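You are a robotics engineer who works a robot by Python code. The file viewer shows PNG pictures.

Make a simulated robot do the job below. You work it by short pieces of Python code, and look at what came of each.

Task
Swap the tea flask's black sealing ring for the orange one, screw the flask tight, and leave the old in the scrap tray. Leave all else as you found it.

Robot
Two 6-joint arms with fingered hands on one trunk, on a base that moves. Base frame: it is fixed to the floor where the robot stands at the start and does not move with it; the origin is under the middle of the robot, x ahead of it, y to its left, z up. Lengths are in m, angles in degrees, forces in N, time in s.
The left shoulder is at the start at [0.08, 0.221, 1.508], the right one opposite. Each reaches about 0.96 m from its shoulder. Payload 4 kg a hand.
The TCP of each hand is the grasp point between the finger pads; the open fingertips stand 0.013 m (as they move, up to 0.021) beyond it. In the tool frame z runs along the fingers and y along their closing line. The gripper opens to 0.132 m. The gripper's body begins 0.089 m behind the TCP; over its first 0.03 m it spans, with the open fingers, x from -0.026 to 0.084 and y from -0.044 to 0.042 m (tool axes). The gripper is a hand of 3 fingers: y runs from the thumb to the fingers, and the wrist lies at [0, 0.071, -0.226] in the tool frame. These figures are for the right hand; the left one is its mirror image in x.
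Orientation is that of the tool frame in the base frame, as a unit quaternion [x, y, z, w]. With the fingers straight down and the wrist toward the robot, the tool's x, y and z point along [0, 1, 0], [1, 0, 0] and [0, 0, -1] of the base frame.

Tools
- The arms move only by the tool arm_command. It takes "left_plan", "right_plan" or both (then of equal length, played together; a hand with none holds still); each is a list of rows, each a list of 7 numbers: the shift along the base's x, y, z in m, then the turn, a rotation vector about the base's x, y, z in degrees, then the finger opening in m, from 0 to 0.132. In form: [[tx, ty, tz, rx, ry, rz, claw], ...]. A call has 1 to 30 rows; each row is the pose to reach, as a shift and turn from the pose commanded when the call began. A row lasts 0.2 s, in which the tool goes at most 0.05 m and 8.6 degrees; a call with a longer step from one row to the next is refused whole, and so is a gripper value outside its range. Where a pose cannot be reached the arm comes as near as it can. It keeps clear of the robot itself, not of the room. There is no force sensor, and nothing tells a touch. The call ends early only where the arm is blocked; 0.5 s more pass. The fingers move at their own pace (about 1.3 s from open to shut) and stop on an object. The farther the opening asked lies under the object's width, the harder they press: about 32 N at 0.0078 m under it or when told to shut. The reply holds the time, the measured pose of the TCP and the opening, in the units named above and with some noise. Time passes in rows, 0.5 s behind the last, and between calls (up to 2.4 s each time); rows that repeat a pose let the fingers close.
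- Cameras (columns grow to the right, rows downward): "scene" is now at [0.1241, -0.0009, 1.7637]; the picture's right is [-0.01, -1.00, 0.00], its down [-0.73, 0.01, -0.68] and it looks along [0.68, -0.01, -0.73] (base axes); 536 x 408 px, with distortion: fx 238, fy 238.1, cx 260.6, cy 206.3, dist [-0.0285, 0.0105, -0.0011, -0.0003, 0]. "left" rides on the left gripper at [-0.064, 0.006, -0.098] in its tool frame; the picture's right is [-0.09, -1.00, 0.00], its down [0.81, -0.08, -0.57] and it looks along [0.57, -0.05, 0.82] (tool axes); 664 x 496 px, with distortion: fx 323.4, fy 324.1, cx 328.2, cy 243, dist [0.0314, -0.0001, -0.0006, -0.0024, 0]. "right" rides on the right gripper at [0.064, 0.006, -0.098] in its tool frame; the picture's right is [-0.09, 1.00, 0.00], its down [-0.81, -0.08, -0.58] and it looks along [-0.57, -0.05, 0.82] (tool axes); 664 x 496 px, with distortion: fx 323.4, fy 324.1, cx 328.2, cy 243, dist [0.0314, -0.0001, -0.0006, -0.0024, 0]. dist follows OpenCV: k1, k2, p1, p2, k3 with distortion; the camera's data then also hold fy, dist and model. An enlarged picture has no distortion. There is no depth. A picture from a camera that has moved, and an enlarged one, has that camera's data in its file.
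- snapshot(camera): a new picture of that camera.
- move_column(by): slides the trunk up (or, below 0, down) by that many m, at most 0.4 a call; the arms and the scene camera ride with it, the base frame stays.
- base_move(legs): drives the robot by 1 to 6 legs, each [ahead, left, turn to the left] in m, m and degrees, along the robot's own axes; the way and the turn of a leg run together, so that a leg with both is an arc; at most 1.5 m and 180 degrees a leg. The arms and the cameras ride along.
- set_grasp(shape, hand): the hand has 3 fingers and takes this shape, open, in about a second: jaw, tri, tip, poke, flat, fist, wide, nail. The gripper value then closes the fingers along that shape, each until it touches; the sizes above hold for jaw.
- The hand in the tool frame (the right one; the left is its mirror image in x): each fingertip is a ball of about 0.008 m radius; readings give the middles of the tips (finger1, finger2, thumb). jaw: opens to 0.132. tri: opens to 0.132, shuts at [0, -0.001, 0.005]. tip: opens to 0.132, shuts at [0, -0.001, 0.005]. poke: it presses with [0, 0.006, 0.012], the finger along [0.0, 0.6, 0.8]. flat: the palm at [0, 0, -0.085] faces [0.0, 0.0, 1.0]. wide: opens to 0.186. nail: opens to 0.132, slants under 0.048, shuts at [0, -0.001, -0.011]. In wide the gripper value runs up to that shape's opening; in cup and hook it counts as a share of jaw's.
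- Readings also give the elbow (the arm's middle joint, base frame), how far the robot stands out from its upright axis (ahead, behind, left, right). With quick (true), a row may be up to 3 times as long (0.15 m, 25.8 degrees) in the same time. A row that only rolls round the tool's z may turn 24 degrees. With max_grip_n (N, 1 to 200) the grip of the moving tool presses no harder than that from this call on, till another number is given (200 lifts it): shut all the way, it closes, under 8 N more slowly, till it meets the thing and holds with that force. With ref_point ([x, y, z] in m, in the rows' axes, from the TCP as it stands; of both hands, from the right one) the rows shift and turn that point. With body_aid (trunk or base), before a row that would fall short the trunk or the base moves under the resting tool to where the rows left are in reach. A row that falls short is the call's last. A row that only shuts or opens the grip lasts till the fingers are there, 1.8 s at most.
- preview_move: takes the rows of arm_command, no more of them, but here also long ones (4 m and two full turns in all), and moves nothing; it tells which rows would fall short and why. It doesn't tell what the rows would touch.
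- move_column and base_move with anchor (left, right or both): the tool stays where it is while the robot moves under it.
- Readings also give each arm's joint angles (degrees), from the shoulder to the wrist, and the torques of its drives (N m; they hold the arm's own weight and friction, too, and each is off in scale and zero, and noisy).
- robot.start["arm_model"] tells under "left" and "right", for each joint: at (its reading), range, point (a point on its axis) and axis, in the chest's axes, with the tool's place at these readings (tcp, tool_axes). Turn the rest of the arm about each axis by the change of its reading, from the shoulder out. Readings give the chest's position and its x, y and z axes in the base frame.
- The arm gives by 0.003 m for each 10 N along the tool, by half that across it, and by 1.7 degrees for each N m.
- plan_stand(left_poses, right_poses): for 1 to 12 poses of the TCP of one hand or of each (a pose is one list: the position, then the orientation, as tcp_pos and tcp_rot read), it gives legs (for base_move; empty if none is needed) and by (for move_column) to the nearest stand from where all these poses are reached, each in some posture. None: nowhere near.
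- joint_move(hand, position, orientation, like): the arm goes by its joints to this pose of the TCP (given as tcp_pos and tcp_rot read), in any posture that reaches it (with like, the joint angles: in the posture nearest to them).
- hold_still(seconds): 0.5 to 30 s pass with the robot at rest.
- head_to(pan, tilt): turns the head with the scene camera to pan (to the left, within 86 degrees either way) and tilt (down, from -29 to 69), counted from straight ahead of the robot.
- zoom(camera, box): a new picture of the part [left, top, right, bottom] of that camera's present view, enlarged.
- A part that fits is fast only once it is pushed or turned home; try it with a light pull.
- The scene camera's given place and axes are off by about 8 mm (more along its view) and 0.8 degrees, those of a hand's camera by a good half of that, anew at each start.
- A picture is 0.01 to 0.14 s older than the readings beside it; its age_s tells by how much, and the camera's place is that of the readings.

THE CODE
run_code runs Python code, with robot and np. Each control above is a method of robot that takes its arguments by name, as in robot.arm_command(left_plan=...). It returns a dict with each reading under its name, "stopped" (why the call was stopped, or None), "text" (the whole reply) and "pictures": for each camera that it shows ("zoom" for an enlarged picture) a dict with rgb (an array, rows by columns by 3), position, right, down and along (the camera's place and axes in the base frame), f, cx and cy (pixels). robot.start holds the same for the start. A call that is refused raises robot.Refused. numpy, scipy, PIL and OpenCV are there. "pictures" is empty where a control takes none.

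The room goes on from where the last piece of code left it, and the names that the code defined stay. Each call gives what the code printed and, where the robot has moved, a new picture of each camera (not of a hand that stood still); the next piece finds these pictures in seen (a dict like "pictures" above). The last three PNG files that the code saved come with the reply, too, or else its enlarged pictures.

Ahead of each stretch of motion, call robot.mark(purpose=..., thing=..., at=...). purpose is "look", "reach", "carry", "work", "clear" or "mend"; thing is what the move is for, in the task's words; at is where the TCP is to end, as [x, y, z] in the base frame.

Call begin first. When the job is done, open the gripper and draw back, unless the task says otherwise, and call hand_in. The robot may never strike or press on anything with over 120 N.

Request:
begin()

```text
The code runs in /workdir/runs/start0.
time: 0.0
left_tcp_pos: [0.7282, 0.2217, 0.9774]
left_tcp_rot: [0.685, 0.685, 0.175, 0.175]
left_gripper_width: 0.1318
left_shape: jaw
left_fingertips: [[-0.0119, 0.0738, 0.0048], [0.0124, 0.074, 0.0047], [0.0003, -0.0747, 0.0037]]
left_joint angles: [0.0, 36.6, 0.0, 56.7, 0.0, -104.6, 0.0]
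left_joint torques: [0.14, 19.88, -1.44, 8.61, 0.05, 0.02, 0.05]
left_elbow: [0.3346, 0.2235, 1.2302]
right_tcp_pos: [0.6593, -0.2215, 0.9666]
right_tcp_rot: [0.707, 0.707, -0.001, 0.0]
right_gripper_width: 0.132
right_shape: jaw
right_fingertips: [[0.0127, 0.0729, 0.0051], [-0.0123, 0.0744, 0.0051], [-0.0004, -0.0748, 0.0047]]
right_joint angles: [0.1, 53.5, 0.0, 22.5, -0.1, -115.9, -0.1]
right_joint torques: [-0.46, 22.4, -1.49, 7.63, -0.1, -0.66, 0.0]
right_elbow: [0.4077, -0.2206, 1.3147]
trunk travel left (down, up): [-0.76, 0.08]
robot x, y, heading: [-0.0012, 0.0021, -0.3]
stands out: [0.807, 0.29, 0.293, 0.293]
chest position: [0.006, 0.0005, 1.5085]
chest axes: [[1.0, 0.0, -0.0039], [0.0, 1.0, 0.0], [0.0039, 0.0, 1.0]]
head pan, tilt: [-0.6, 46.6]
at 0 s; pictures: scene, right, left
```

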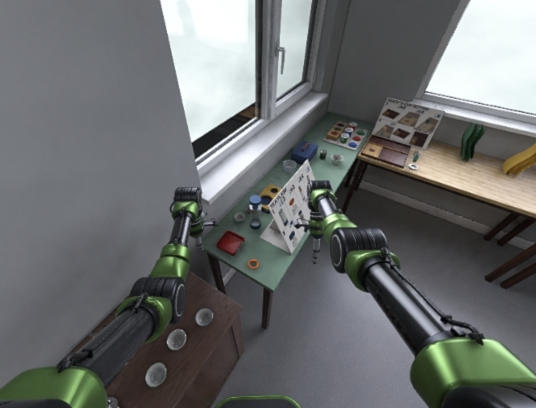

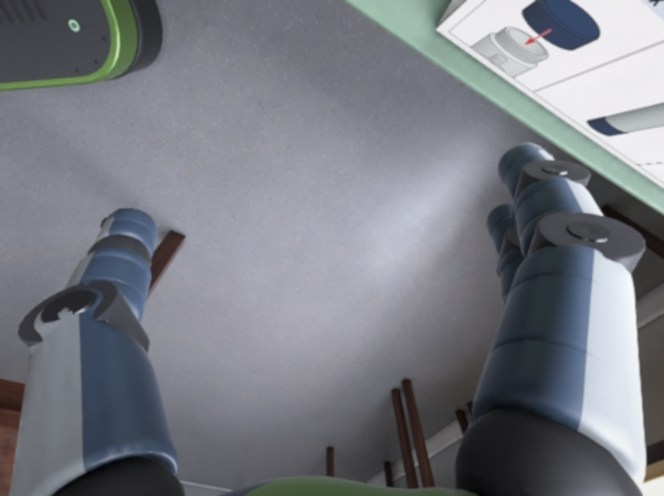

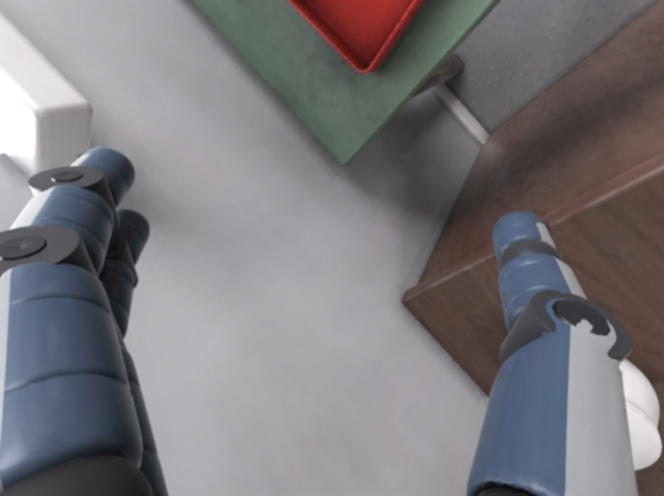

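```python
from PIL import Image
import cv2
def save(p,name):
    Image.fromarray(p['rgb']).save(name)
print(robot.start.keys())
r=robot.zoom(camera='scene',box=[200,150,340,290]); save(r['pictures']['zoom'],'z1.png')
print(r['text'])
z1=r['pictures']['zoom']
print({k:v for k,v in z1.items() if k!='rgb'}, z1['rgb'].shape)
r=robot.zoom(camera='scene',box=[220,180,290,250]); save(r['pictures']['zoom'],'z2.png'); z2=r['pictures']['zoom']
r=robot.zoom(camera='scene',box=[280,90,450,220]); save(r['pictures']['zoom'],'z3.png'); z3=r['pictures']['zoom']
print(robot.start['arm_model'])
```

```text
dict_keys(['stopped', 'text', 'time', 'left_tcp_pos', 'left_tcp_rot', 'left_gripper_width', 'left_shape', 'left_fingertips', 'left_joint angles', 'left_joint torques', 'left_elbow', 'right_tcp_pos', 'right_tcp_rot', 'right_gripper_width', 'right_shape', 'right_fingertips', 'right_joint angles', 'right_joint torques', 'right_elbow', 'trunk travel left (down, up)', 'robot x, y, heading', 'stands out', 'chest position', 'chest axes', 'head pan, tilt', 'pictures', 'arm_model'])
2.90 times; it has an f, cx and cy of its own
{'position': array([ 1.2410e-01, -9.0000e-04,  1.7637e+00]), 'right': array([-0.0104, -0.9999,  0.    ]), 'down': array([-0.7291,  0.0076, -0.6844]), 'along': array([ 0.6843, -0.0072, -0.7291]), 'f': 689.9, 'cx': 240.3, 'cy': 163.7, 'age_s': 0.022} (408, 536, 3)
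{'left': {'at': [-0.01, 36.62, 0.0, 56.75, -0.01, -104.56, -0.04], 'range': [[-107.0, 107.0], [-66.0, 124.0], [0.0, 0.0], [2.0, 147.0], [-164.0, 164.0], [-115.0, 115.0], [-172.0, 172.0]], 'point': [[0.0737, 0.2208, 0.104], [0.0741, 0.2208, 0.0004], [0.1416, 0.2208, -0.0896], [0.3294, 0.2208, -0.2769], [0.441, 0.2208, -0.3079], [0.6731, 0.2208, -0.2933], [0.6598, 0.2208, -0.3621]], 'axis': [[-0.0039, 0.0, 1.0], [-0.0001, -1.0, 0.0], [0.0, 0.0, 0.0], [-0.0001, -1.0, 0.0], [-0.998, 0.0001, -0.0627], [-0.0001, -1.0, -0.0002], [0.1903, -0.0002, 0.9817]], 'slides': [False, False, False, False, False, False, False], 'tcp': [0.7208, 0.2208, -0.5249], 'tool_axes': [[0.0008, 1.0, 0.0001], [0.8744, -0.0007, 0.4853], [0.4853, -0.0003, -0.8744]]}, 'right': {'at': [0.07, 53.52, 0.0, 22.46, -0.05, -115.85, -0.07], 'range': [[-107.0, 107.0], [-66.0, 124.0], [0.0, 0.0], [2.0, 147.0], [-164.0, 164.0], [-115.0, 115.0], [-172.0, 172.0]], 'point': [[0.0737, -0.2208, 0.104], [0.0741, -0.2208, 0.0004], [0.1649, -0.2209, -0.0661], [0.399, -0.2212, -0.1907], [0.4962, -0.2213, -0.2537], [0.7221, -0.2216, -0.3092], [0.6774, -0.2216, -0.3631]], 'axis': [[0.0039, 0.0, -1.0], [-0.0012, -1.0, 0.0], [0.0, 0.0, 0.0], [-0.0012, -1.0, 0.0], [0.9711, -0.0012, -0.2385], [-0.001, -1.0, 0.0009], [-0.6381, -0.0001, -0.7699]], 'slides': [False, False, False, False, False, False, False], 'tcp': [0.6527, -0.2216, -0.5352], 'tool_axes': [[0.0, 1.0, -0.0001], [1.0, 0.0, 0.0061], [0.0061, -0.0001, -1.0]]}}
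at 0 s; pictures: z1.png, z2.png, z3.png
```

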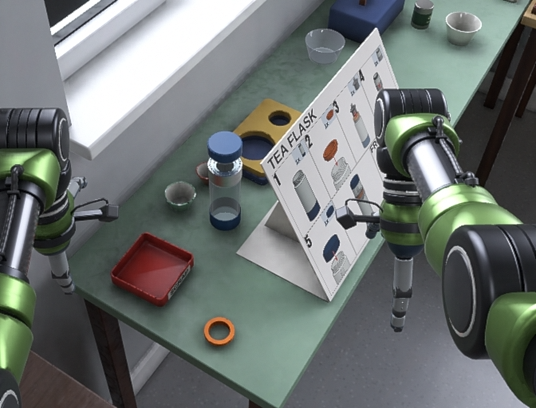

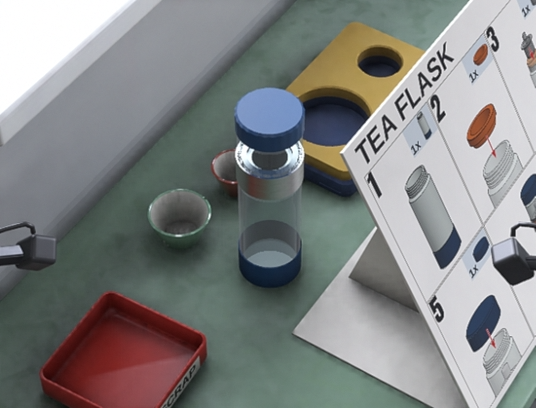

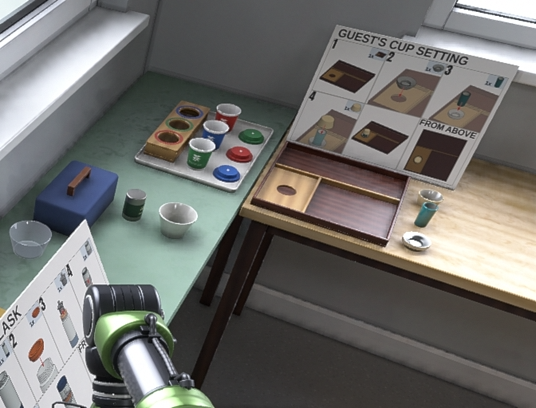

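```python
def zoom(cam,box,name,scale=2):
    r=robot.zoom(camera=cam,box=box); p=r['pictures']['zoom']
    im=Image.fromarray(p['rgb']); im=im.resize((im.width*scale,im.height*scale),Image.LANCZOS); im.save(name)
    return p
z4=zoom('scene',[250,160,340,228],'z1.png')
z5=zoom('scene',[250,195,340,263],'z2.png')
z6=zoom('scene',[228,188,282,236],'z3.png')
```

```text
at 0 s; pictures: z1.png, z2.png, z3.png
```

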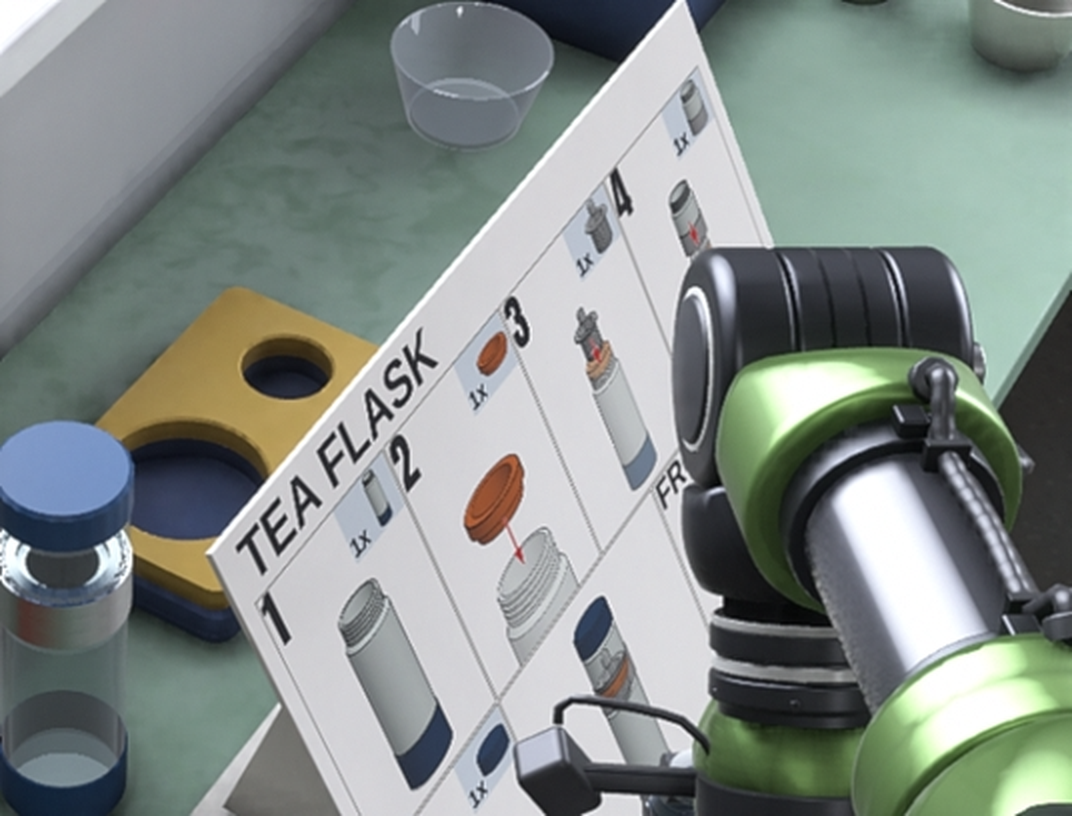

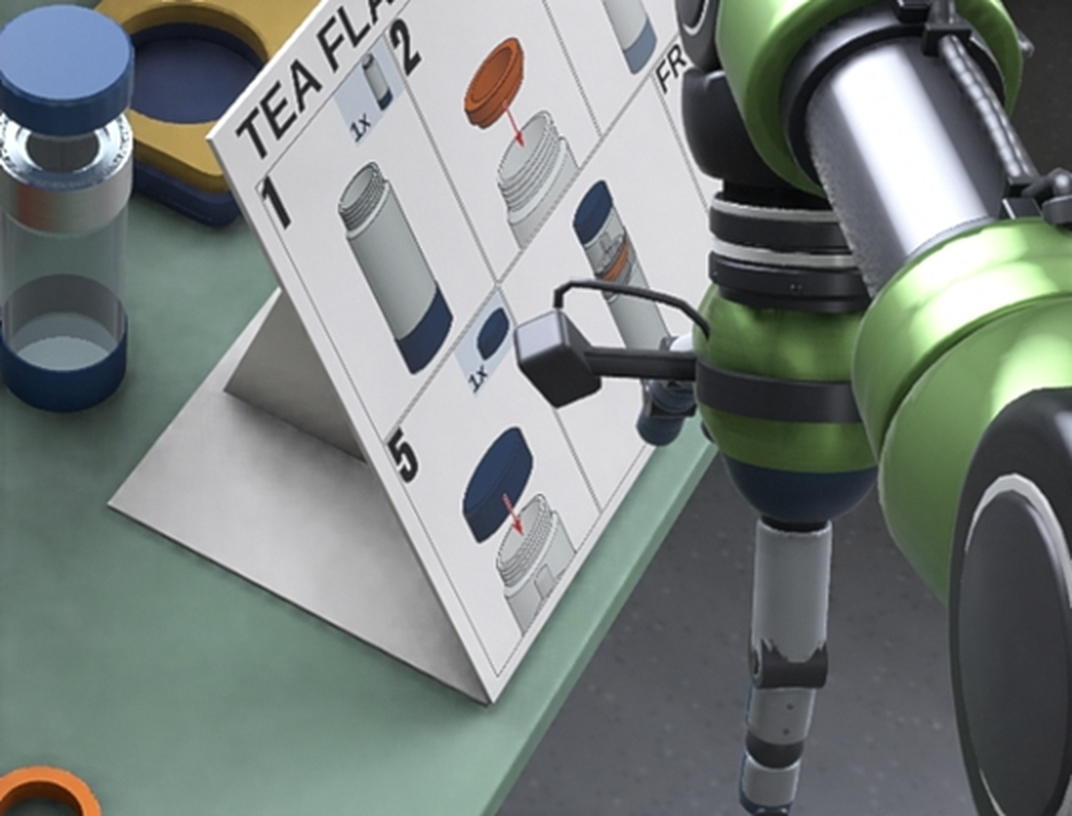

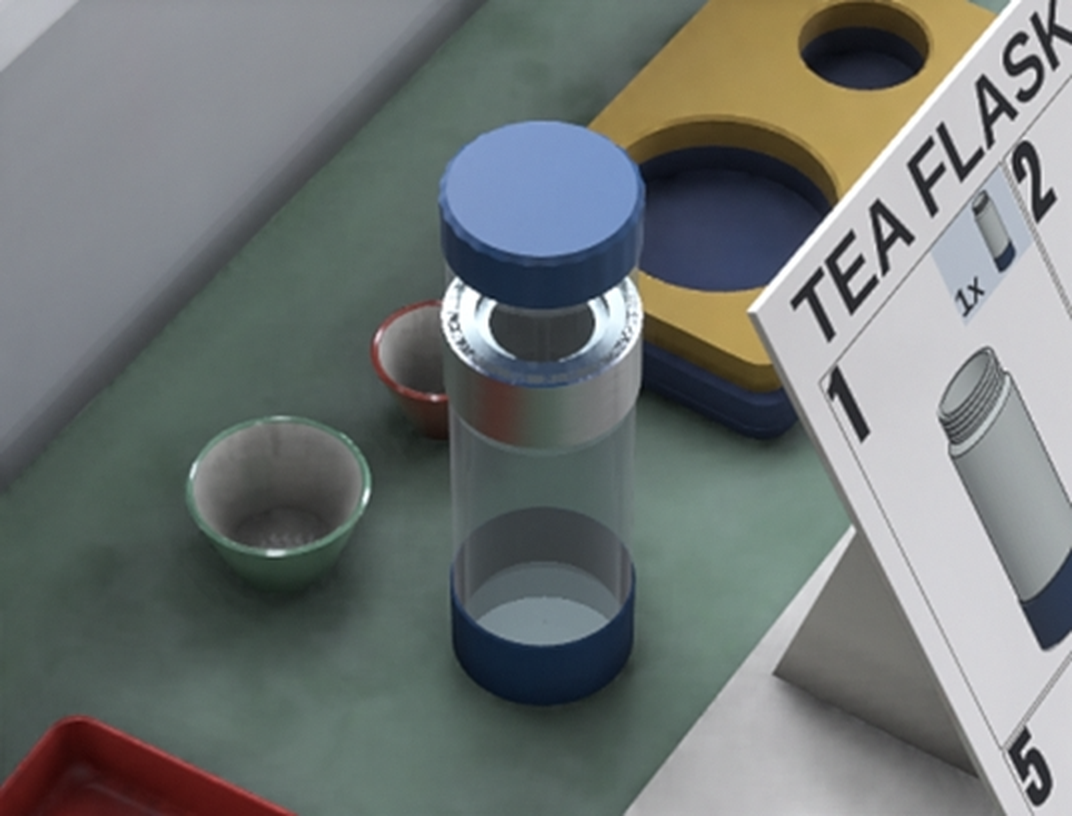

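```python
from scipy.spatial.transform import Rotation as R
np.set_printoptions(precision=4,suppress=True,linewidth=160)
def ray(p,u,v,scale=1):
    if scale!=1:
        u=(u+0.5)/scale-0.5; v=(v+0.5)/scale-0.5
    if 'dist' in p and p['dist'] is not None:
        K=np.array([[p['f'],0,p['cx']],[0,p.get('fy',p['f']),p['cy']],[0,0,1]])
        x,y=cv2.undistortPoints(np.array([[[u,v]]],float),K,np.array(p['dist'],float))[0,0]
    else:
        x=(u-p['cx'])/p['f']; y=(v-p['cy'])/p['f']
    d=x*np.array(p['right'])+y*np.array(p['down'])+np.array(p['along'])
    return np.array(p['position'],float),d/np.linalg.norm(d)
def onz(p,u,v,z,scale=1):
    o,d=ray(p,u,v,scale); return o+d*(z-o[2])/d[2]
def tri(rays):
    A=np.zeros((3,3));b=np.zeros(3)
    for o,d in rays:
        M=np.eye(3)-np.outer(d,d);A+=M;b+=M@o
    x=np.linalg.solve(A,b)
    return x,[float(np.linalg.norm(np.cross(x-o,d))) for o,d in rays]
def proj(p,X,scale=1):
    X=np.atleast_2d(X)-np.array(p['position'])
    x=X@np.array(p['right']);y=X@np.array(p['down']);z=X@np.array(p['along'])
    x=x/z;y=y/z
    if 'dist' in p and p['dist'] is not None:
        k1,k2,p1,p2,k3=p['dist'];r2=x*x+y*y;f=1+k1*r2+k2*r2*r2+k3*r2**3
        x,y=x*f+2*p1*x*y+p2*(r2+2*x*x),y*f+p1*(r2+2*y*y)+2*p2*x*y
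    uv=np.c_[x*p['f']+p['cx'],y*p.get('fy',p['f'])+p['cy']]
    return (uv+0.5)*scale-0.5
S=robot.start['pictures']
print({k:v for k,v in S['left'].items() if k!='rgb'})
za=zoom('scene',[195,220,285,295],'z1.png')
zb=zoom('scene',[90,230,290,408],'z2.png')
zc=zoom('right',[400,0,664,200],'z3.png')
```

```text
{'position': array([0.6863, 0.1571, 1.0662]), 'right': array([-0.8747, -0.0915, -0.476 ]), 'down': array([-0.3405,  0.8149,  0.4691]), 'along': array([ 0.3451,  0.5723, -0.7439]), 'f': 323.4, 'cx': 328.2, 'cy': 243.0, 'fy': 324.1, 'dist': array([ 0.0314, -0.0001, -0.0006, -0.0024,  0.    ]), 'model': 'radial', 'age_s': 0.048}
at 0 s; pictures: z1.png, z2.png, z3.png
```

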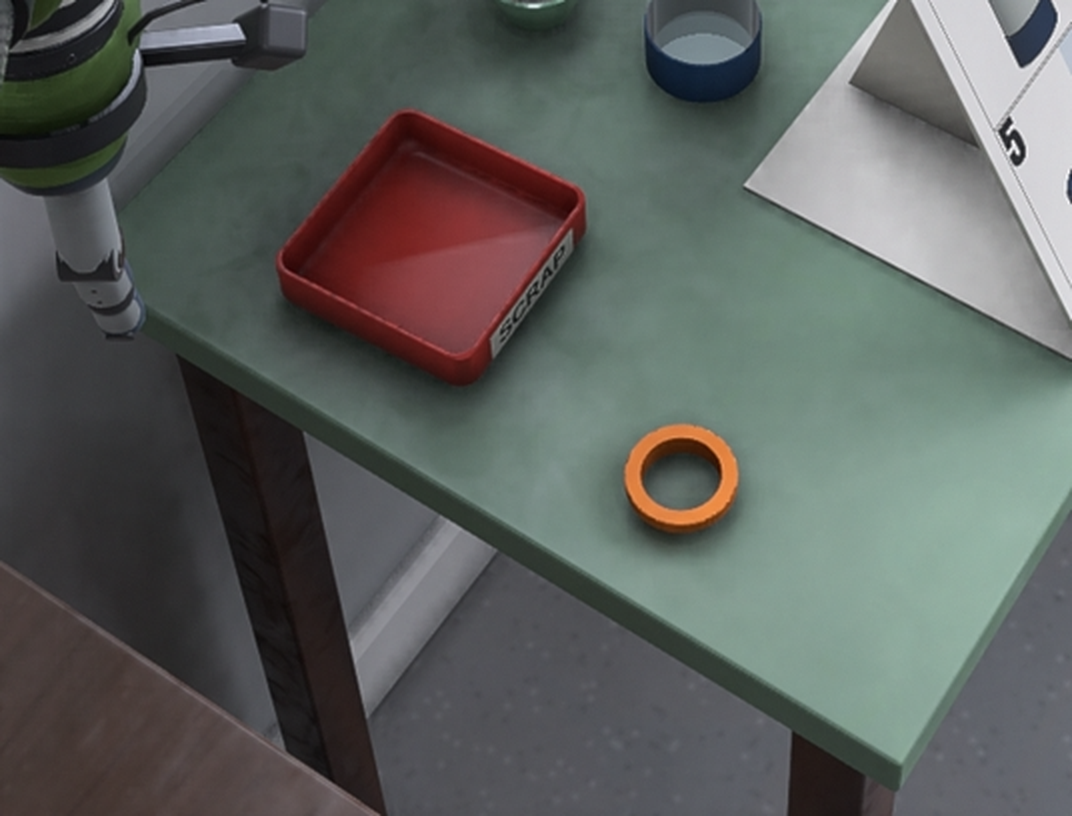

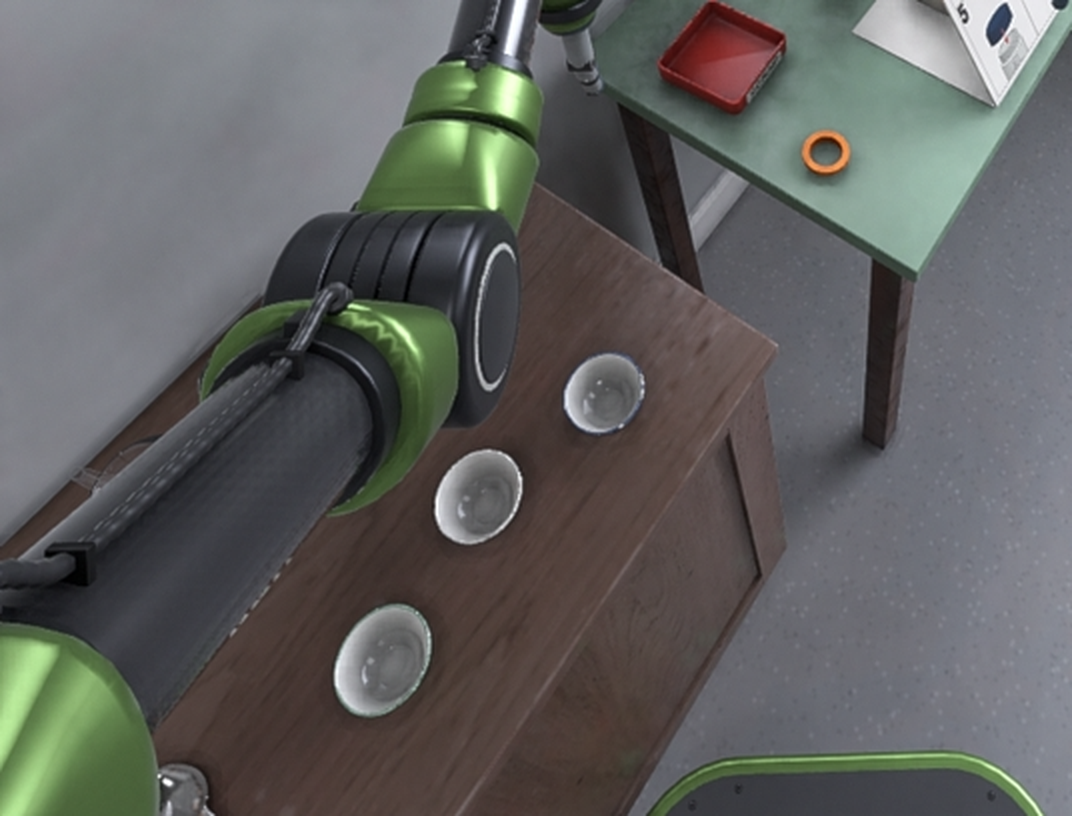

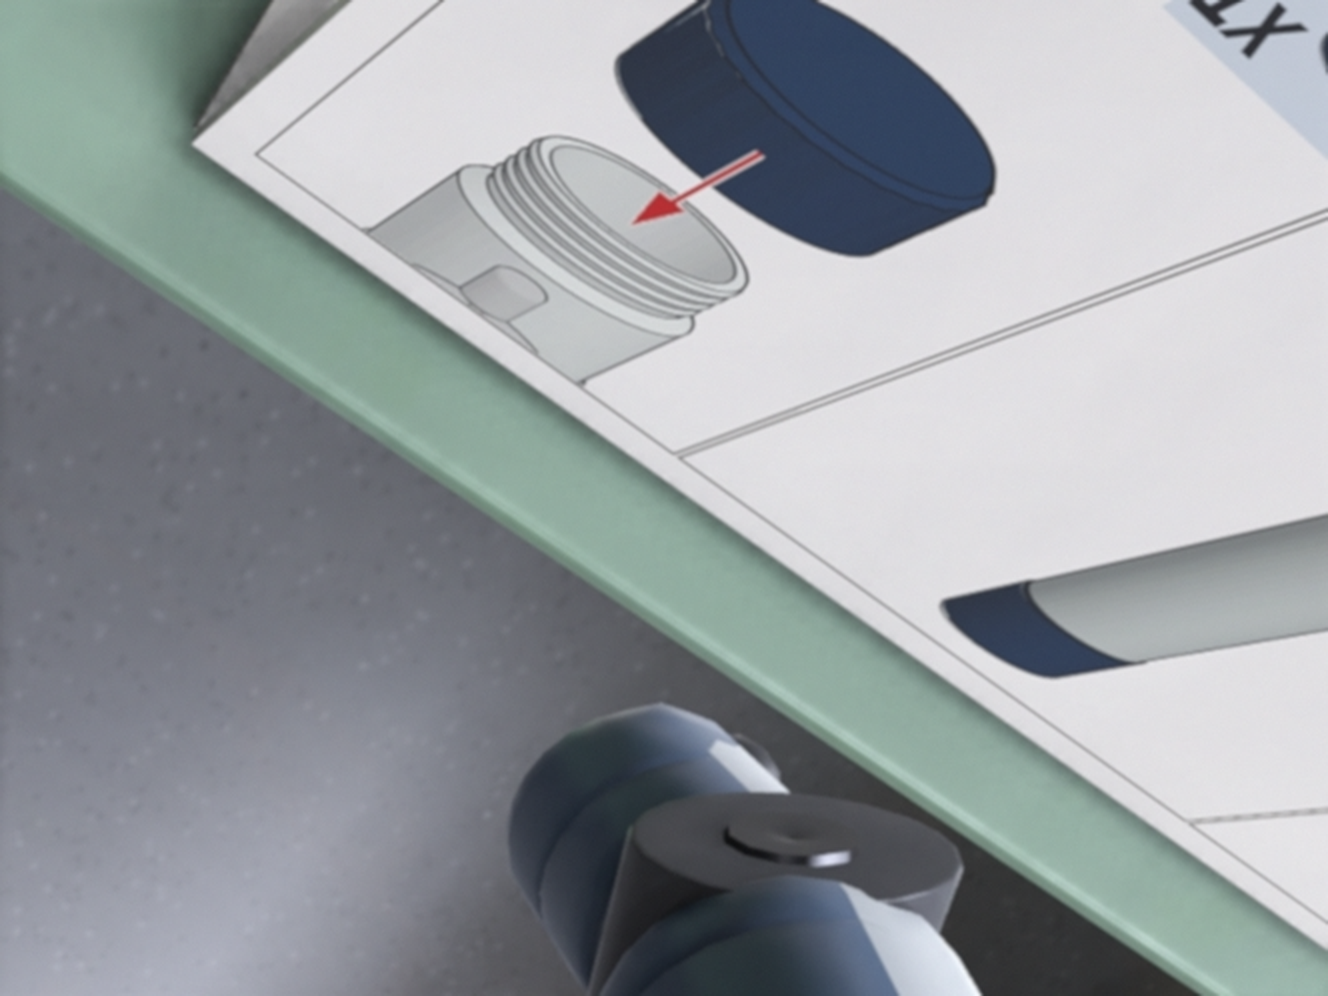

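```python
X,e=tri([ray(zc,193,145,2),ray(z5,491,703,2)]);print('board corner',X,e)
X,e=tri([ray(S['left'],367,72),ray(za,277,268,2)]);print('tray corner',X,e)
X,e=tri([ray(S['left'],343,164),ray(za,95,268,2)]);print('table corner (hidden)',X,e)
for zt in [0.74,0.76,0.78]:
    print(zt)
    for n,p,u,v in [('table near corner',za,902,768),('table edge',za,180,335),('front edge',za,1070,470),('ring',za,682,487),('flask base',z6,543,640),('board base rear',z5,108,504),('board front',z5,491,703),('tray',za,430,260),('green cup',z6,278,548),('red cup',z6,440,405),('stand',z6,780,430)]:
        print('  ',n,onz(p,u,v,zt,2))
    print('  left cam table corner',onz(S['left'],343,164,zt), onz(S['left'],190,0,zt),onz(S['left'],497,0,zt))
print('leg foot',onz(zb,880,447,0,2))
```

```text
board corner [ 0.7587 -0.1699  0.7362] [0.008955240172932252, 0.008955240172932265]
tray corner [0.8045 0.2062 0.7629] [0.010348278838665435, 0.01034827883866535]
table corner (hidden) [0.8613 0.3251 0.673 ] [0.002710963404415006, 0.0027109634044150763]
0.74
   table near corner [ 0.5702 -0.0636  0.74  ]
   table edge [0.7803 0.2618 0.74  ]
   front edge [ 0.7059 -0.1451  0.74  ]
   ring [0.6993 0.0278 0.74  ]
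   flask base [0.94   0.0192 0.74  ]
   board base rear [ 0.8622 -0.0008  0.74  ]
   board front [ 0.7587 -0.1606  0.74  ]
   tray [0.8207 0.1489 0.74  ]
   green cup [0.9794 0.1065 0.74  ]
   red cup [1.042  0.0547 0.74  ]
   stand [ 1.0295 -0.0604  0.74  ]
  left cam table corner [0.8301 0.2942 0.74  ] [1.0375 0.1624 0.74  ] [0.7222 0.1397 0.74  ]
0.76
   table near corner [ 0.5615 -0.0624  0.76  ]
   table edge [0.7675 0.2566 0.76  ]
   front edge [ 0.6945 -0.1423  0.76  ]
   ring [0.688  0.0272 0.76  ]
   flask base [0.924  0.0188 0.76  ]
   board base rear [ 0.8478 -0.0008  0.76  ]
   board front [ 0.7463 -0.1575  0.76  ]
   tray [0.8071 0.1459 0.76  ]
   green cup [0.9627 0.1044 0.76  ]
   red cup [1.0241 0.0536 0.76  ]
   stand [ 1.0118 -0.0592  0.76  ]
  left cam table corner [0.8213 0.2858 0.76  ] [1.0159 0.1621 0.76  ] [0.72   0.1407 0.76  ]
0.78
   table near corner [ 0.5528 -0.0612  0.78  ]
   table edge [0.7547 0.2515 0.78  ]
   front edge [ 0.6832 -0.1395  0.78  ]
   ring [0.6768 0.0266 0.78  ]
   flask base [0.9081 0.0184 0.78  ]
   board base rear [ 0.8334 -0.0008  0.78  ]
   board front [ 0.7339 -0.1544  0.78  ]
   tray [0.7935 0.143  0.78  ]
   green cup [0.946  0.1023 0.78  ]
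   red cup [1.0062 0.0525 0.78  ]
   stand [ 0.9941 -0.058   0.78  ]
  left cam table corner [0.8125 0.2774 0.78  ] [0.9944 0.1618 0.78  ] [0.7178 0.1418 0.78  ]
leg foot [ 0.6211 -0.0384  0.    ]
at 0 s; pictures: none, as the robot has not moved
```

```python
zt=0.738
C0=onz(za,902,768,zt,2); th=np.radians(-32)
U=np.array([np.cos(th),np.sin(th),0]);V=np.array([-np.sin(th),np.cos(th),0])
def tf(P): d=np.array(P)-C0; return np.array([d@U,d@V,P[2]])
def onplane(p,u,v,P0,n,scale=1):
    o,d=ray(p,u,v,scale); return o+d*((np.array(P0)-o)@n)/(d@n)
def onvert(p,u,v,P0,scale=1):
    o,d=ray(p,u,v,scale); n=np.array([P0[0]-o[0],P0[1]-o[1],0]); n/=np.linalg.norm(n); return onplane(p,u,v,P0,n,scale)
F=onz(z6,543,636,zt,2);print('flask',F,tf(F))
for n,u,v in [('cap top',542,188),('cap L',440,192),('cap R',644,192),('cap bottom',542,240),('collar top',542,318),('collar L',441,318),('collar R',643,318),('collar bottom',542,383),('boot top',543,575),('boot L',451,585),('boot R',635,585)]:
    print(n,onvert(z6,u,v,F,2))
for n,u,v in [('L',624,476),('R',740,476),('iL',641,476),('iR',722,476)]:
    print('ring',n,onz(za,u,v,zt+0.012,2))
Bf=onz(z5,491,703,zt,2);Br=onz(z5,108,504,zt,2);print('board',tf(Bf),tf(Br))
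Bt=onplane(z5,208,137,Bf,U,2);print('board top',Bt,tf(Bt))
Bt2=onz(z4,684,0,Bt[2],2);print('board top2',Bt2,tf(Bt2))
# far table end
print('far front edge',tf(onz(z3,248,200,zt)), 'far corner',tf(onz(z3,147,72,zt)))
print('rear edge',tf(onz(z6,0,495,zt,2)),tf(onz(z6,485,0,zt,2)))
# cabinet
for zc_ in [0.6,0.7,0.8]:
    print(zc_,'cab corner',tf(onz(zb,778,346,zc_,2)),'front',tf(onz(zb,462,815,zc_,2)),'back',tf(onz(zb,540,185,zc_,2)))
print('cab foot',tf(onz(zb,786,548,0,2)),tf(onz(zb,632,815,0,2)))
print('leg',tf(onz(zb,880,447,0,2)))
print('robot',tf(np.zeros(3)))
print('sill', [tf(onz(z1,90,155,z)) for z in (0.85,0.9,0.95,1.0)])
print('sill from left cam', tri([ray(z1,90,153),ray(S['left'],90,108)]))
```

```text
flask [0.9432 0.0193 0.738 ] [0.2716 0.2676 0.738 ]
cap top [0.9433 0.0163 0.9428]
cap L [0.9426 0.0455 0.9422]
cap R [ 0.944  -0.0129  0.9402]
cap bottom [0.9433 0.0166 0.9215]
collar top [0.9433 0.0172 0.8884]
collar L [0.9425 0.047  0.8895]
collar R [ 0.944  -0.0128  0.8873]
collar bottom [0.9433 0.0176 0.8597]
boot top [0.9432 0.0188 0.7689]
boot L [0.9425 0.0481 0.7652]
boot R [ 0.944  -0.0105  0.7627]
ring L [0.6993 0.0531 0.75  ]
ring R [0.6988 0.002  0.75  ]
ring iL [0.6992 0.0456 0.75  ]
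ring iR [0.6988 0.0099 0.75  ]
board [0.2116 0.0177 0.738 ] [0.2148 0.2084 0.738 ]
board top [ 0.8362 -0.0388  1.0051] [0.2116 0.1617 1.0051]
board top2 [ 1.1771 -0.2641  1.0051] [0.6201 0.1513 1.0051]
far front edge [ 1.2643 -0.0333  0.738 ] far corner [1.7835 0.4171 0.738 ]
rear edge [0.228  0.4542 0.738 ] [0.5173 0.4484 0.738 ]
0.6 cab corner [-0.0922  0.1134  0.6   ] front [-0.5429  0.1214  0.6   ] back [-0.0844  0.4622  0.6   ]
0.7 cab corner [-0.1197  0.0879  0.7   ] front [-0.5317  0.0952  0.7   ] back [-0.1126  0.4067  0.7   ]
0.8 cab corner [-0.1472  0.0624  0.8   ] front [-0.5205  0.069   0.8   ] back [-0.1408  0.3512  0.8   ]
cab foot [-0.1571  0.0953  0.    ] [-0.4992  0.0966  0.    ]
leg [0.029 0.048 0.   ]
robot [-0.5181 -0.2485  0.    ]
sill [array([0.1944, 0.5105, 0.85  ]), array([0.1612, 0.4725, 0.9   ]), array([0.128 , 0.4345, 0.95  ]), array([0.0948, 0.3965, 1.    ])]
sill from left cam (array([0.9307, 0.2335, 0.935 ]), [0.008525472576019693, 0.0085254725760196])
at 0 s; pictures: none, as the robot has not moved
```

```python
from scipy.optimize import least_squares
AM=robot.start['arm_model']
def rodr(a,t):
    a=np.array(a,float);a=a/np.linalg.norm(a);K=np.array([[0,-a[2],a[1]],[a[2],0,-a[0]],[-a[1],a[0],0]])
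    return np.eye(3)+np.sin(t)*K+(1-np.cos(t))*K@K
def fk(h,q,pts=False):
    m=AM[h];Rm=np.eye(3);t=np.zeros(3);P=[]
    for i in range(7):
        p=np.array(m['point'][i]);P.append(Rm@p+t)
        if i==2: continue
        Ri=rodr(m['axis'][i],np.radians(q[i]-m['at'][i]))
        t=Rm@(p-Ri@p)+t;Rm=Rm@Ri
    T=Rm@np.array(m['tcp'])+t;Ro=Rm@np.array(m['tool_axes']).T
    return (T,Ro,P) if pts else (T,Ro)
idx=[0,1,3,4,5,6]
def ik(h,T,Ro,q0,lim=True):
    rg=np.array(AM[h]['range'])[idx]
    def f(x):
        q=np.zeros(7);q[idx]=x;t,r=fk(h,q)
        return np.r_[(t-T),0.3*R.from_matrix(r@Ro.T).as_rotvec()]
    x0=np.array(q0,float)[idx]
    if lim:
        s=least_squares(f,np.clip(x0,rg[:,0]+.01,rg[:,1]-.01),bounds=(rg[:,0],rg[:,1]),x_scale=50,max_nfev=60)
    else: s=least_squares(f,x0,method='lm',max_nfev=200)
    q=np.zeros(7);q[idx]=s.x
    return q,np.linalg.norm(s.fun)
def Rdown(yaw):
    # tool y points along heading yaw
    a=np.radians(yaw);y=np.array([np.cos(a),np.sin(a),0]);z=np.array([0,0,-1.]);return np.c_[np.cross(y,z),y,z]
def Rside(yaw,tilt=0,h='left'):
    a=np.radians(yaw);t=np.radians(tilt);z=np.array([np.cos(a)*np.cos(t),np.sin(a)*np.cos(t),-np.sin(t)]);y=np.array([-np.sin(a),np.cos(a),0])*(1 if h=='left' else -1)
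    return np.c_[np.cross(y,z),y,z]
for T in [np.array([0.55,-0.05,-0.6]),np.array([0.55,-0.05,-0.45])]:
    print(T)
    q=np.array(AM['right']['at'])
    for yaw in range(0,361,20):
        q,e=ik('right',T,Rdown(yaw),q,lim=False); print(yaw,q.round(0),round(e,4))
```

```text
[ 0.55 -0.05 -0.6 ]
0 [ -17.   33.    0.   49.   13. -120.   20.] 0.0
20 [ -20.   34.    0.   47.   -0. -122.   -0.] 0.0
40 [ -22.   33.    0.   49.  -13. -120.  -21.] 0.0
60 [ -24.   31.    0.   53.  -25. -116.  -40.] 0.0
80 [ -26.   27.    0.   59.  -33. -109.  -59.] 0.0
100 [ -27.   23.    0.   66.  -38. -100.  -76.] 0.0
120 [-28.  18.   0.  73. -40. -89. -92.] 0.0
140 [ -27.   14.    0.   78.  -37.  -78. -110.] 0.0
160 [ -26.   11.    0.   83.  -30.  -67. -129.] 0.0
180 [ -23.    9.    0.   86.  -17.  -58. -153.] 0.0
200 [ -20.    8.    0.   87.    0.  -55. -180.] 0.0
220 [ -17.    9.    0.   86.   18.  -58. -208.] 0.0
240 [ -14.   11.    0.   83.   30.  -67. -231.] 0.0
260 [ -12.   14.    0.   78.   37.  -78. -251.] 0.0
280 [ -12.   18.    0.   72.   40.  -90. -268.] 0.0
300 [ -12.   23.    0.   66.   39. -101. -285.] 0.0
320 [ -13.   27.    0.   59.   33. -110. -302.] 0.0
340 [ -15.   31.    0.   53.   24. -116. -320.] 0.0
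360 [ -17.   33.    0.   49.   13. -120. -340.] 0.0
[ 0.55 -0.05 -0.45]
0 [ -17.   33.    0.   75.   20. -145.   30.] 0.0
20 [ -20.   33.    0.   74.   -0. -148.   -0.] 0.0
40 [ -22.   33.    0.   75.  -20. -145.  -30.] 0.0
60 [ -24.   31.    0.   78.  -34. -138.  -55.] 0.0
80 [ -26.   28.    0.   83.  -42. -129.  -76.] 0.0
100 [ -27.   25.    0.   88.  -44. -119.  -93.] 0.0
120 [ -28.   21.    0.   94.  -42. -108. -108.] 0.0
140 [ -27.   18.    0.   99.  -37.  -97. -124.] 0.0
160 [ -26.   15.    0.  103.  -27.  -88. -141.] 0.0
180 [ -23.   13.    0.  106.  -15.  -81. -160.] 0.0
200 [ -20.   12.    0.  107.    0.  -79. -180.] 0.0
220 [ -17.   13.    0.  106.   15.  -82. -201.] 0.0
240 [ -14.   15.    0.  103.   28.  -88. -219.] 0.0
260 [ -12.   18.    0.   99.   37.  -97. -236.] 0.0
280 [ -12.   21.    0.   94.   43. -108. -252.] 0.0
300 [ -12.   25.    0.   88.   44. -119. -268.] 0.0
320 [ -13.   28.    0.   83.   42. -129. -285.] 0.0
340 [ -15.   31.    0.   78.   34. -138. -305.] 0.0
360 [ -17.   33.    0.   75.   20. -145. -330.] 0.0
at 0 s; pictures: none, as the robot has not moved
```

```python
def feas(h,q,m=2):
    rg=np.array(AM[h]['range'])[idx];x=q[idx];return np.all(x>=rg[:,0]+m)&np.all(x<=rg[:,1]-m)
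for dz in [-0.55,-0.6,-0.65,-0.7,-0.75]:
    for r_ in [0.3,0.35,0.4,0.45,0.5]:
        T=np.array([0.074+r_,-0.2208,dz]);s=''
        q=np.array([0,20,0,70,30,-100,170.]);q6=[]
        for yaw in range(-170,171,10):
            q,e=ik('right',T,Rdown(yaw),q,lim=False)
            s+='#' if (e<1e-3 and feas('right',q)) else '.'
            if e>1e-3: q=np.array([0,20,0,70,0,-100,-yaw*1.])
            if yaw==0:q0=q.copy()
        print(dz,r_,s,q0.round(0))
```

```text
-0.55 0.3 #########.................######### [   0.   -1.    0.  106.    0. -145.    0.]
-0.55 0.35 #########.................######### [   0.    6.    0.   97.    0. -144.    0.]
-0.55 0.4 #########.................######### [   0.   14.    0.   87.    0. -141.    0.]
-0.55 0.45 ##########...............########## [   0.   22.    0.   76.    0. -138.    0.]
-0.55 0.5 ###########.............########### [   0.   31.    0.   61.    0. -132.    0.]
-0.6 0.3 ##########...............########## [   0.   -2.    0.   98.    0. -137.    0.]
-0.6 0.35 ##########...............########## [   0.    6.    0.   89.    0. -135.    0.]
-0.6 0.4 ###########.............########### [   0.   14.    0.   79.    0. -133.    0.]
-0.6 0.45 ###########.............########### [   0.   22.    0.   67.    0. -129.    0.]
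-0.6 0.5 ############...........############ [   0.   33.    0.   50.    0. -123.    0.]
-0.65 0.3 ###########.............########### [   0.   -1.    0.   89.    0. -128.    0.]
-0.65 0.35 ############...........############ [   0.    6.    0.   80.    0. -127.    0.]
-0.65 0.4 ############...........############ [   0.   15.    0.   69.    0. -124.    0.]
-0.65 0.45 #############.........############# [   0.   25.    0.   55.    0. -119.    0.]
-0.65 0.5 ################################### [   0.   38.    0.   31.    0. -109.    0.]
-0.7 0.3 #############.........############# [   0.    0.    0.   79.    0. -119.    0.]
-0.7 0.35 ##############.......############## [   0.    9.    0.   69.    0. -118.    0.]
-0.7 0.4 ################...################ [   0.   18.    0.   56.    0. -114.    0.]
-0.7 0.45 ################################### [   0.   30.    0.   37.    0. -107.    0.]
-0.7 0.5 ############...........############ [   0.   20.    0.   70.    0. -100.    0.]
-0.75 0.3 ################################### [   0.    4.    0.   66.    0. -110.    0.]
-0.75 0.35 ################################### [   0.   13.    0.   54.    0. -107.    0.]
-0.75 0.4 ################################### [   0.   24.    0.   36.    0. -101.    0.]
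-0.75 0.45 ############...........############ [   0.   20.    0.   70.    0. -100.    0.]
-0.75 0.5 ########...................######## [   0.   20.    0.   70.    0. -100.    0.]
at 0 s; pictures: none, as the robot has not moved
```

```python
zd=zoom('right',[0,0,200,150],'z1.png',1)
ze=zoom('scene',[200,330,330,408],'z2.png',2)
print('cab rear corner',[ (tf(a),e) for a,e in [tri([ray(S['left'],403,298),ray(zb,540,185,2)])]])
for h in [0.15,0.2,0.25,0.3,0.35]:
    print(h,'scene front',onz(zb,880,753,h,2),onz(zb,700,768,h,2),onz(zb,650,815,h,2),onz(zb,1042,815,h,2),'| right cam',onz(S['right'],138,0,h),onz(S['right'],128,55,h),onz(S['right'],90,82,h),onz(S['right'],0,90,h), 'bumper',onz(S['right'],162,20,0.1))
for z in (0.7,0.75,0.8):
    print(z,tf(onz(S['left'],403,298,z)),tf(onz(S['left'],664,152,z)),'scene',tf(onz(zb,778,346,z,2)),tf(onz(zb,540,185,z,2)))
for n,u,v in [('a',277,268),('b',408,110),('c',586,195),('d',462,360)]:
    print('tray',tf(onz(za,u,v,0.763,2)))
print('ring',tf(onz(za,682,476,0.75,2)))
print('leg panel',tf(onz(z5,226,389,0.74,2)),tf(onz(z5,366,462,0.74,2)))
```

```text
cab rear corner [(array([-0.1216,  0.3979,  0.8101]), [0.048185867041054625, 0.04818586704105473])]
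0.15 scene front [ 0.2451 -0.0272  0.15  ] [0.2336 0.1844 0.15  ] [0.1924 0.2379 0.15  ] [ 0.1877 -0.2117  0.15  ] | right cam [ 0.2471 -0.1044  0.15  ] [ 0.1765 -0.2032  0.15  ] [ 0.056  -0.2528  0.15  ] [-0.1738 -0.2553  0.15  ] bumper [ 0.2642 -0.142   0.1   ]
0.2 scene front [ 0.2414 -0.0264  0.2   ] [0.2302 0.1787 0.2   ] [0.1903 0.2305 0.2   ] [ 0.1857 -0.2052  0.2   ] | right cam [ 0.2701 -0.1073  0.2   ] [ 0.2033 -0.2007  0.2   ] [ 0.0894 -0.2476  0.2   ] [-0.1278 -0.25    0.2   ] bumper [ 0.2642 -0.142   0.1   ]
0.25 scene front [ 0.2376 -0.0256  0.25  ] [0.2268 0.1729 0.25  ] [0.1881 0.2231 0.25  ] [ 0.1838 -0.1986  0.25  ] | right cam [ 0.293  -0.1102  0.25  ] [ 0.2301 -0.1983  0.25  ] [ 0.1228 -0.2424  0.25  ] [-0.0819 -0.2447  0.25  ] bumper [ 0.2642 -0.142   0.1   ]
0.3 scene front [ 0.2339 -0.0248  0.3   ] [0.2234 0.1672 0.3   ] [0.186  0.2157 0.3   ] [ 0.1818 -0.1921  0.3   ] | right cam [ 0.316  -0.1131  0.3   ] [ 0.2569 -0.1958  0.3   ] [ 0.1562 -0.2372  0.3   ] [-0.036  -0.2394  0.3   ] bumper [ 0.2642 -0.142   0.1   ]
0.35 scene front [ 0.2301 -0.0239  0.35  ] [0.22   0.1614 0.35  ] [0.1839 0.2083 0.35  ] [ 0.1798 -0.1856  0.35  ] | right cam [ 0.339 -0.116  0.35 ] [ 0.2837 -0.1933  0.35  ] [ 0.1895 -0.232   0.35  ] [ 0.01  -0.234  0.35 ] bumper [ 0.2642 -0.142   0.1   ]
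0.7 [-0.1579  0.5461  0.7   ] [-0.1588  0.2436  0.7   ] scene [-0.1197  0.0879  0.7   ] [-0.1126  0.4067  0.7   ]
0.75 [-0.139   0.5055  0.75  ] [-0.1398  0.2442  0.75  ] scene [-0.1335  0.0751  0.75  ] [-0.1267  0.379   0.75  ]
0.8 [-0.12    0.4648  0.8   ] [-0.1207  0.2449  0.8   ] scene [-0.1472  0.0624  0.8   ] [-0.1408  0.3512  0.8   ]
tray [0.047  0.3594 0.763 ]
tray [0.1526 0.3628 0.763 ]
tray [0.1559 0.2602 0.763 ]
tray [0.0516 0.2571 0.763 ]
ring [0.0601 0.1452 0.75  ]
leg panel [0.2968 0.1953 0.74  ] [0.2936 0.1209 0.74  ]
at 0 s; pictures: z1.png, z2.png
```

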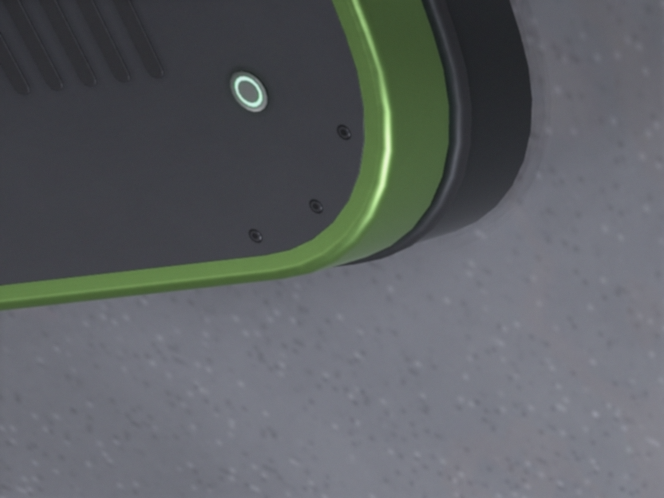

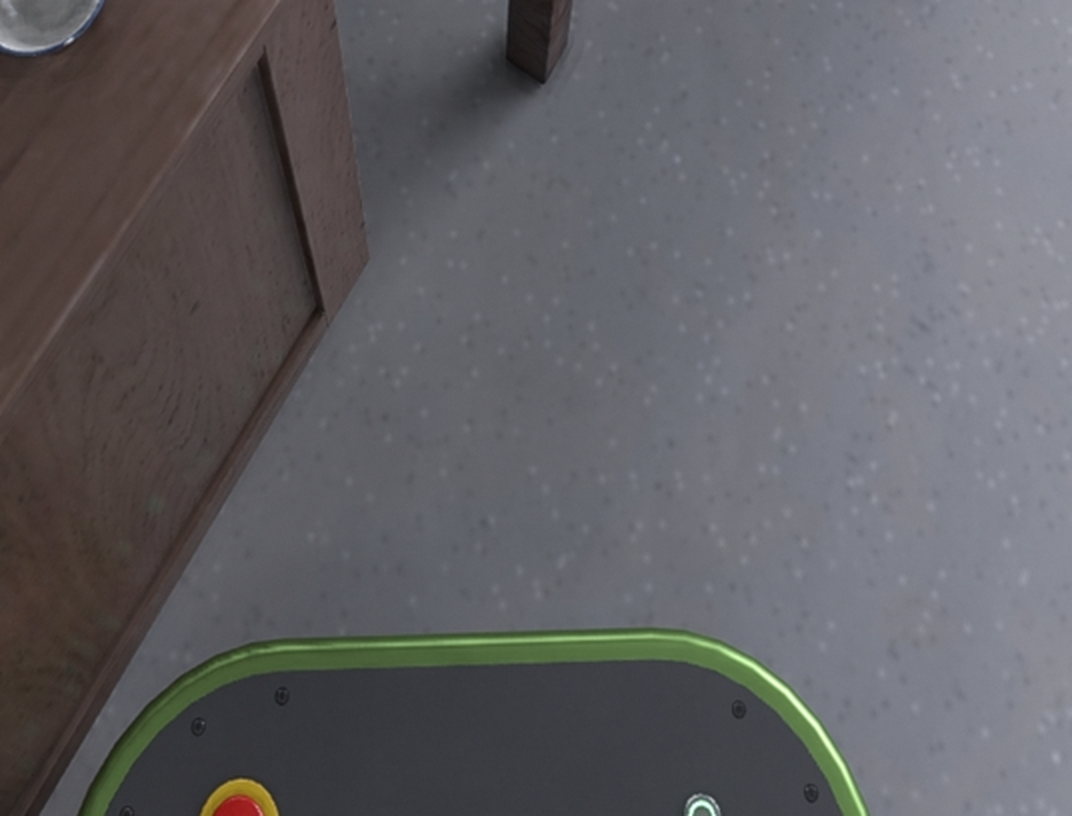

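```python
def B(u,v,z): return np.array([C0[0],C0[1],0])+u*U+v*V+np.array([0,0,z])
TH=-32.0
stand=B(-0.14,-0.30,0); hd=13.0
def chest_of(st,hd,zc=1.5085):
    Rz=rodr([0,0,1],np.radians(hd)); return st+Rz@np.array([0.006,0,zc]),Rz@rodr([0,1,0],0.0039)
cp,cR=chest_of(stand,hd)
def ikw(h,T,Ro,q0,ch=None,lim=True):
    p,Rc=ch if ch is not None else (cp,cR)
    return ik(h,Rc.T@(T-p),Rc.T@Ro,q0,lim)
qL=np.array([0,20,0,60,20,-70,150.])
for n,(u,v,z),yaws in [('orig',(0.272,0.268,0.885),[150,170,186,200]),('hover',(0.22,0.27,1.05),[186]),('W',(0.11,0.05,0.885),[75,80,85,90,140,190,195]),('Wup',(0.11,0.05,0.96),[120,150,180]),('ring',(0.06,0.146,0.745),[150,180]),('tray',(0.09,0.30,0.765),[180,200]),('cham',(0.14,0.21,0.765),[150,180,200]),('str',(0.04,0.215,0.79),[180])]:
    for y in yaws:
        best=min([ikw('left',B(u,v,z),Rdown(y+TH),[0,20,0,60,a,-80,b]) for a in (-30,30) for b in (-120,120)],key=lambda t:t[1])
        print(n,y,best[0].round(0),round(best[1],4))
for al in [70,80,90]:
  for tilt in [0,10]:
    for (u,v,z) in [(0.11,0.05,0.81),(0.09,-0.07,0.83)]:
        sols=[ikw('right',B(u,v,z),Rside(al+TH,tilt,'right'),[0,10,0,40,a,c,b]) for a in (-60,60) for b in (-90,90) for c in (-70,70)]
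        out={tuple(s[0].round(0)) for s in sols if s[1]<1e-3}
        print(al,tilt,(u,v,z),[np.array(o) for o in out], round(min(s[1] for s in sols),4))
```

```text
orig 150 [ -4.  44.   0.  25.  43. -62.  90.] 0.0
orig 170 [ -5.  36.   0.  41.  37. -54. 114.] 0.0
orig 186 [ -7.  32.   0.  47.  28. -47. 134.] 0.0
orig 200 [ -8.  31.   0.  50.  16. -43. 155.] 0.0
hover 186 [ -3.  25.   0.  87.  23. -79. 146.] 0.0
W 75 [ -16.    6.    0.   85.   31. -115.   54.] 0.0129
W 80 [ -15.    5.    0.   86.   33. -115.   58.] 0.0027
W 85 [ -15.    5.    0.   87.   35. -113.   63.] 0.0
W 90 [ -14.    4.    0.   88.   36. -111.   67.] 0.0
W 140 [-13.  -5.   0.  98.  38. -81. 106.] 0.0
W 190 [-21. -11.   0. 104.  11. -54. 163.] 0.0
W 195 [-22. -12.   0. 104.   6. -53. 170.] 0.0
Wup 120 [ -13.   -1.    0.  106.   41. -103.   98.] 0.0
Wup 150 [-14.  -6.   0. 112.  34. -84. 122.] 0.0
Wup 180 [-19. -10.   0. 115.  18. -69. 153.] 0.0
ring 150 [  3.   3.   0.  65.  44. -66.  84.] 0.0
ring 180 [  1.  -2.   0.  71.  40. -45. 111.] 0.0
tray 180 [ 11.  22.   0.  42.  45. -49.  98.] 0.0
tray 200 [  9.  18.   0.  49.  36. -37. 122.] 0.0
cham 150 [  1.  21.   0.  44.  45. -62.  83.] 0.0
cham 180 [ -1.  14.   0.  55.  40. -44. 113.] 0.0
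cham 200 [ -4.  11.   0.  58.  25. -34. 143.] 0.0
str 180 [ 10.   1.   0.  75.  39. -57. 109.] 0.0
70 0 (0.11, 0.05, 0.81) [] 0.0079
70 0 (0.09, -0.07, 0.83) [array([-41., -15.,   0.,  49., -28.,  60., 105.]), array([-41., -15.,   0.,  49., 152., -60., -75.])] 0.0
70 10 (0.11, 0.05, 0.81) [array([-38.,  -2.,   0.,  43., -39.,  48., 121.]), array([-38.,  -2.,   0.,  43., 141., -48., -59.])] 0.0
70 10 (0.09, -0.07, 0.83) [array([-40., -22.,   0.,  65., -36.,  45., 120.]), array([-40., -22.,   0.,  65., 144., -45., -60.])] 0.0
80 0 (0.11, 0.05, 0.81) [] 0.0104
80 0 (0.09, -0.07, 0.83) [array([-18., -14.,   0.,  48., 119., -72., -61.]), array([-18., -14.,   0.,  48., -61.,  72., 119.])] 0.0
80 10 (0.11, 0.05, 0.81) [array([-28.,  -1.,   0.,  41., 120., -58., -49.]), array([-28.,  -1.,   0.,  41., -60.,  58., 131.])] 0.0
80 10 (0.09, -0.07, 0.83) [array([-19., -21.,   0.,  64., 110., -62., -43.]), array([-19., -21.,   0.,  64., -70.,  62., 137.])] 0.0
90 0 (0.11, 0.05, 0.81) [] 0.0163
90 0 (0.09, -0.07, 0.83) [array([ -5., -10.,   0.,  45., -82.,  84., 124.]), array([ -5., -10.,   0.,  45.,  98., -84., -56.])] 0.0
90 10 (0.11, 0.05, 0.81) [array([-20.,   4.,   0.,  36., 104., -69., -45.]), array([-20.,   4.,   0.,  36., -76.,  69., 135.])] 0.0
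90 10 (0.09, -0.07, 0.83) [array([ -6., -17.,   0.,  62., -88.,  77., 142.]), array([ -6., -17.,   0.,  62.,  92., -77., -38.])] 0.0
at 0 s; pictures: none, as the robot has not moved
```

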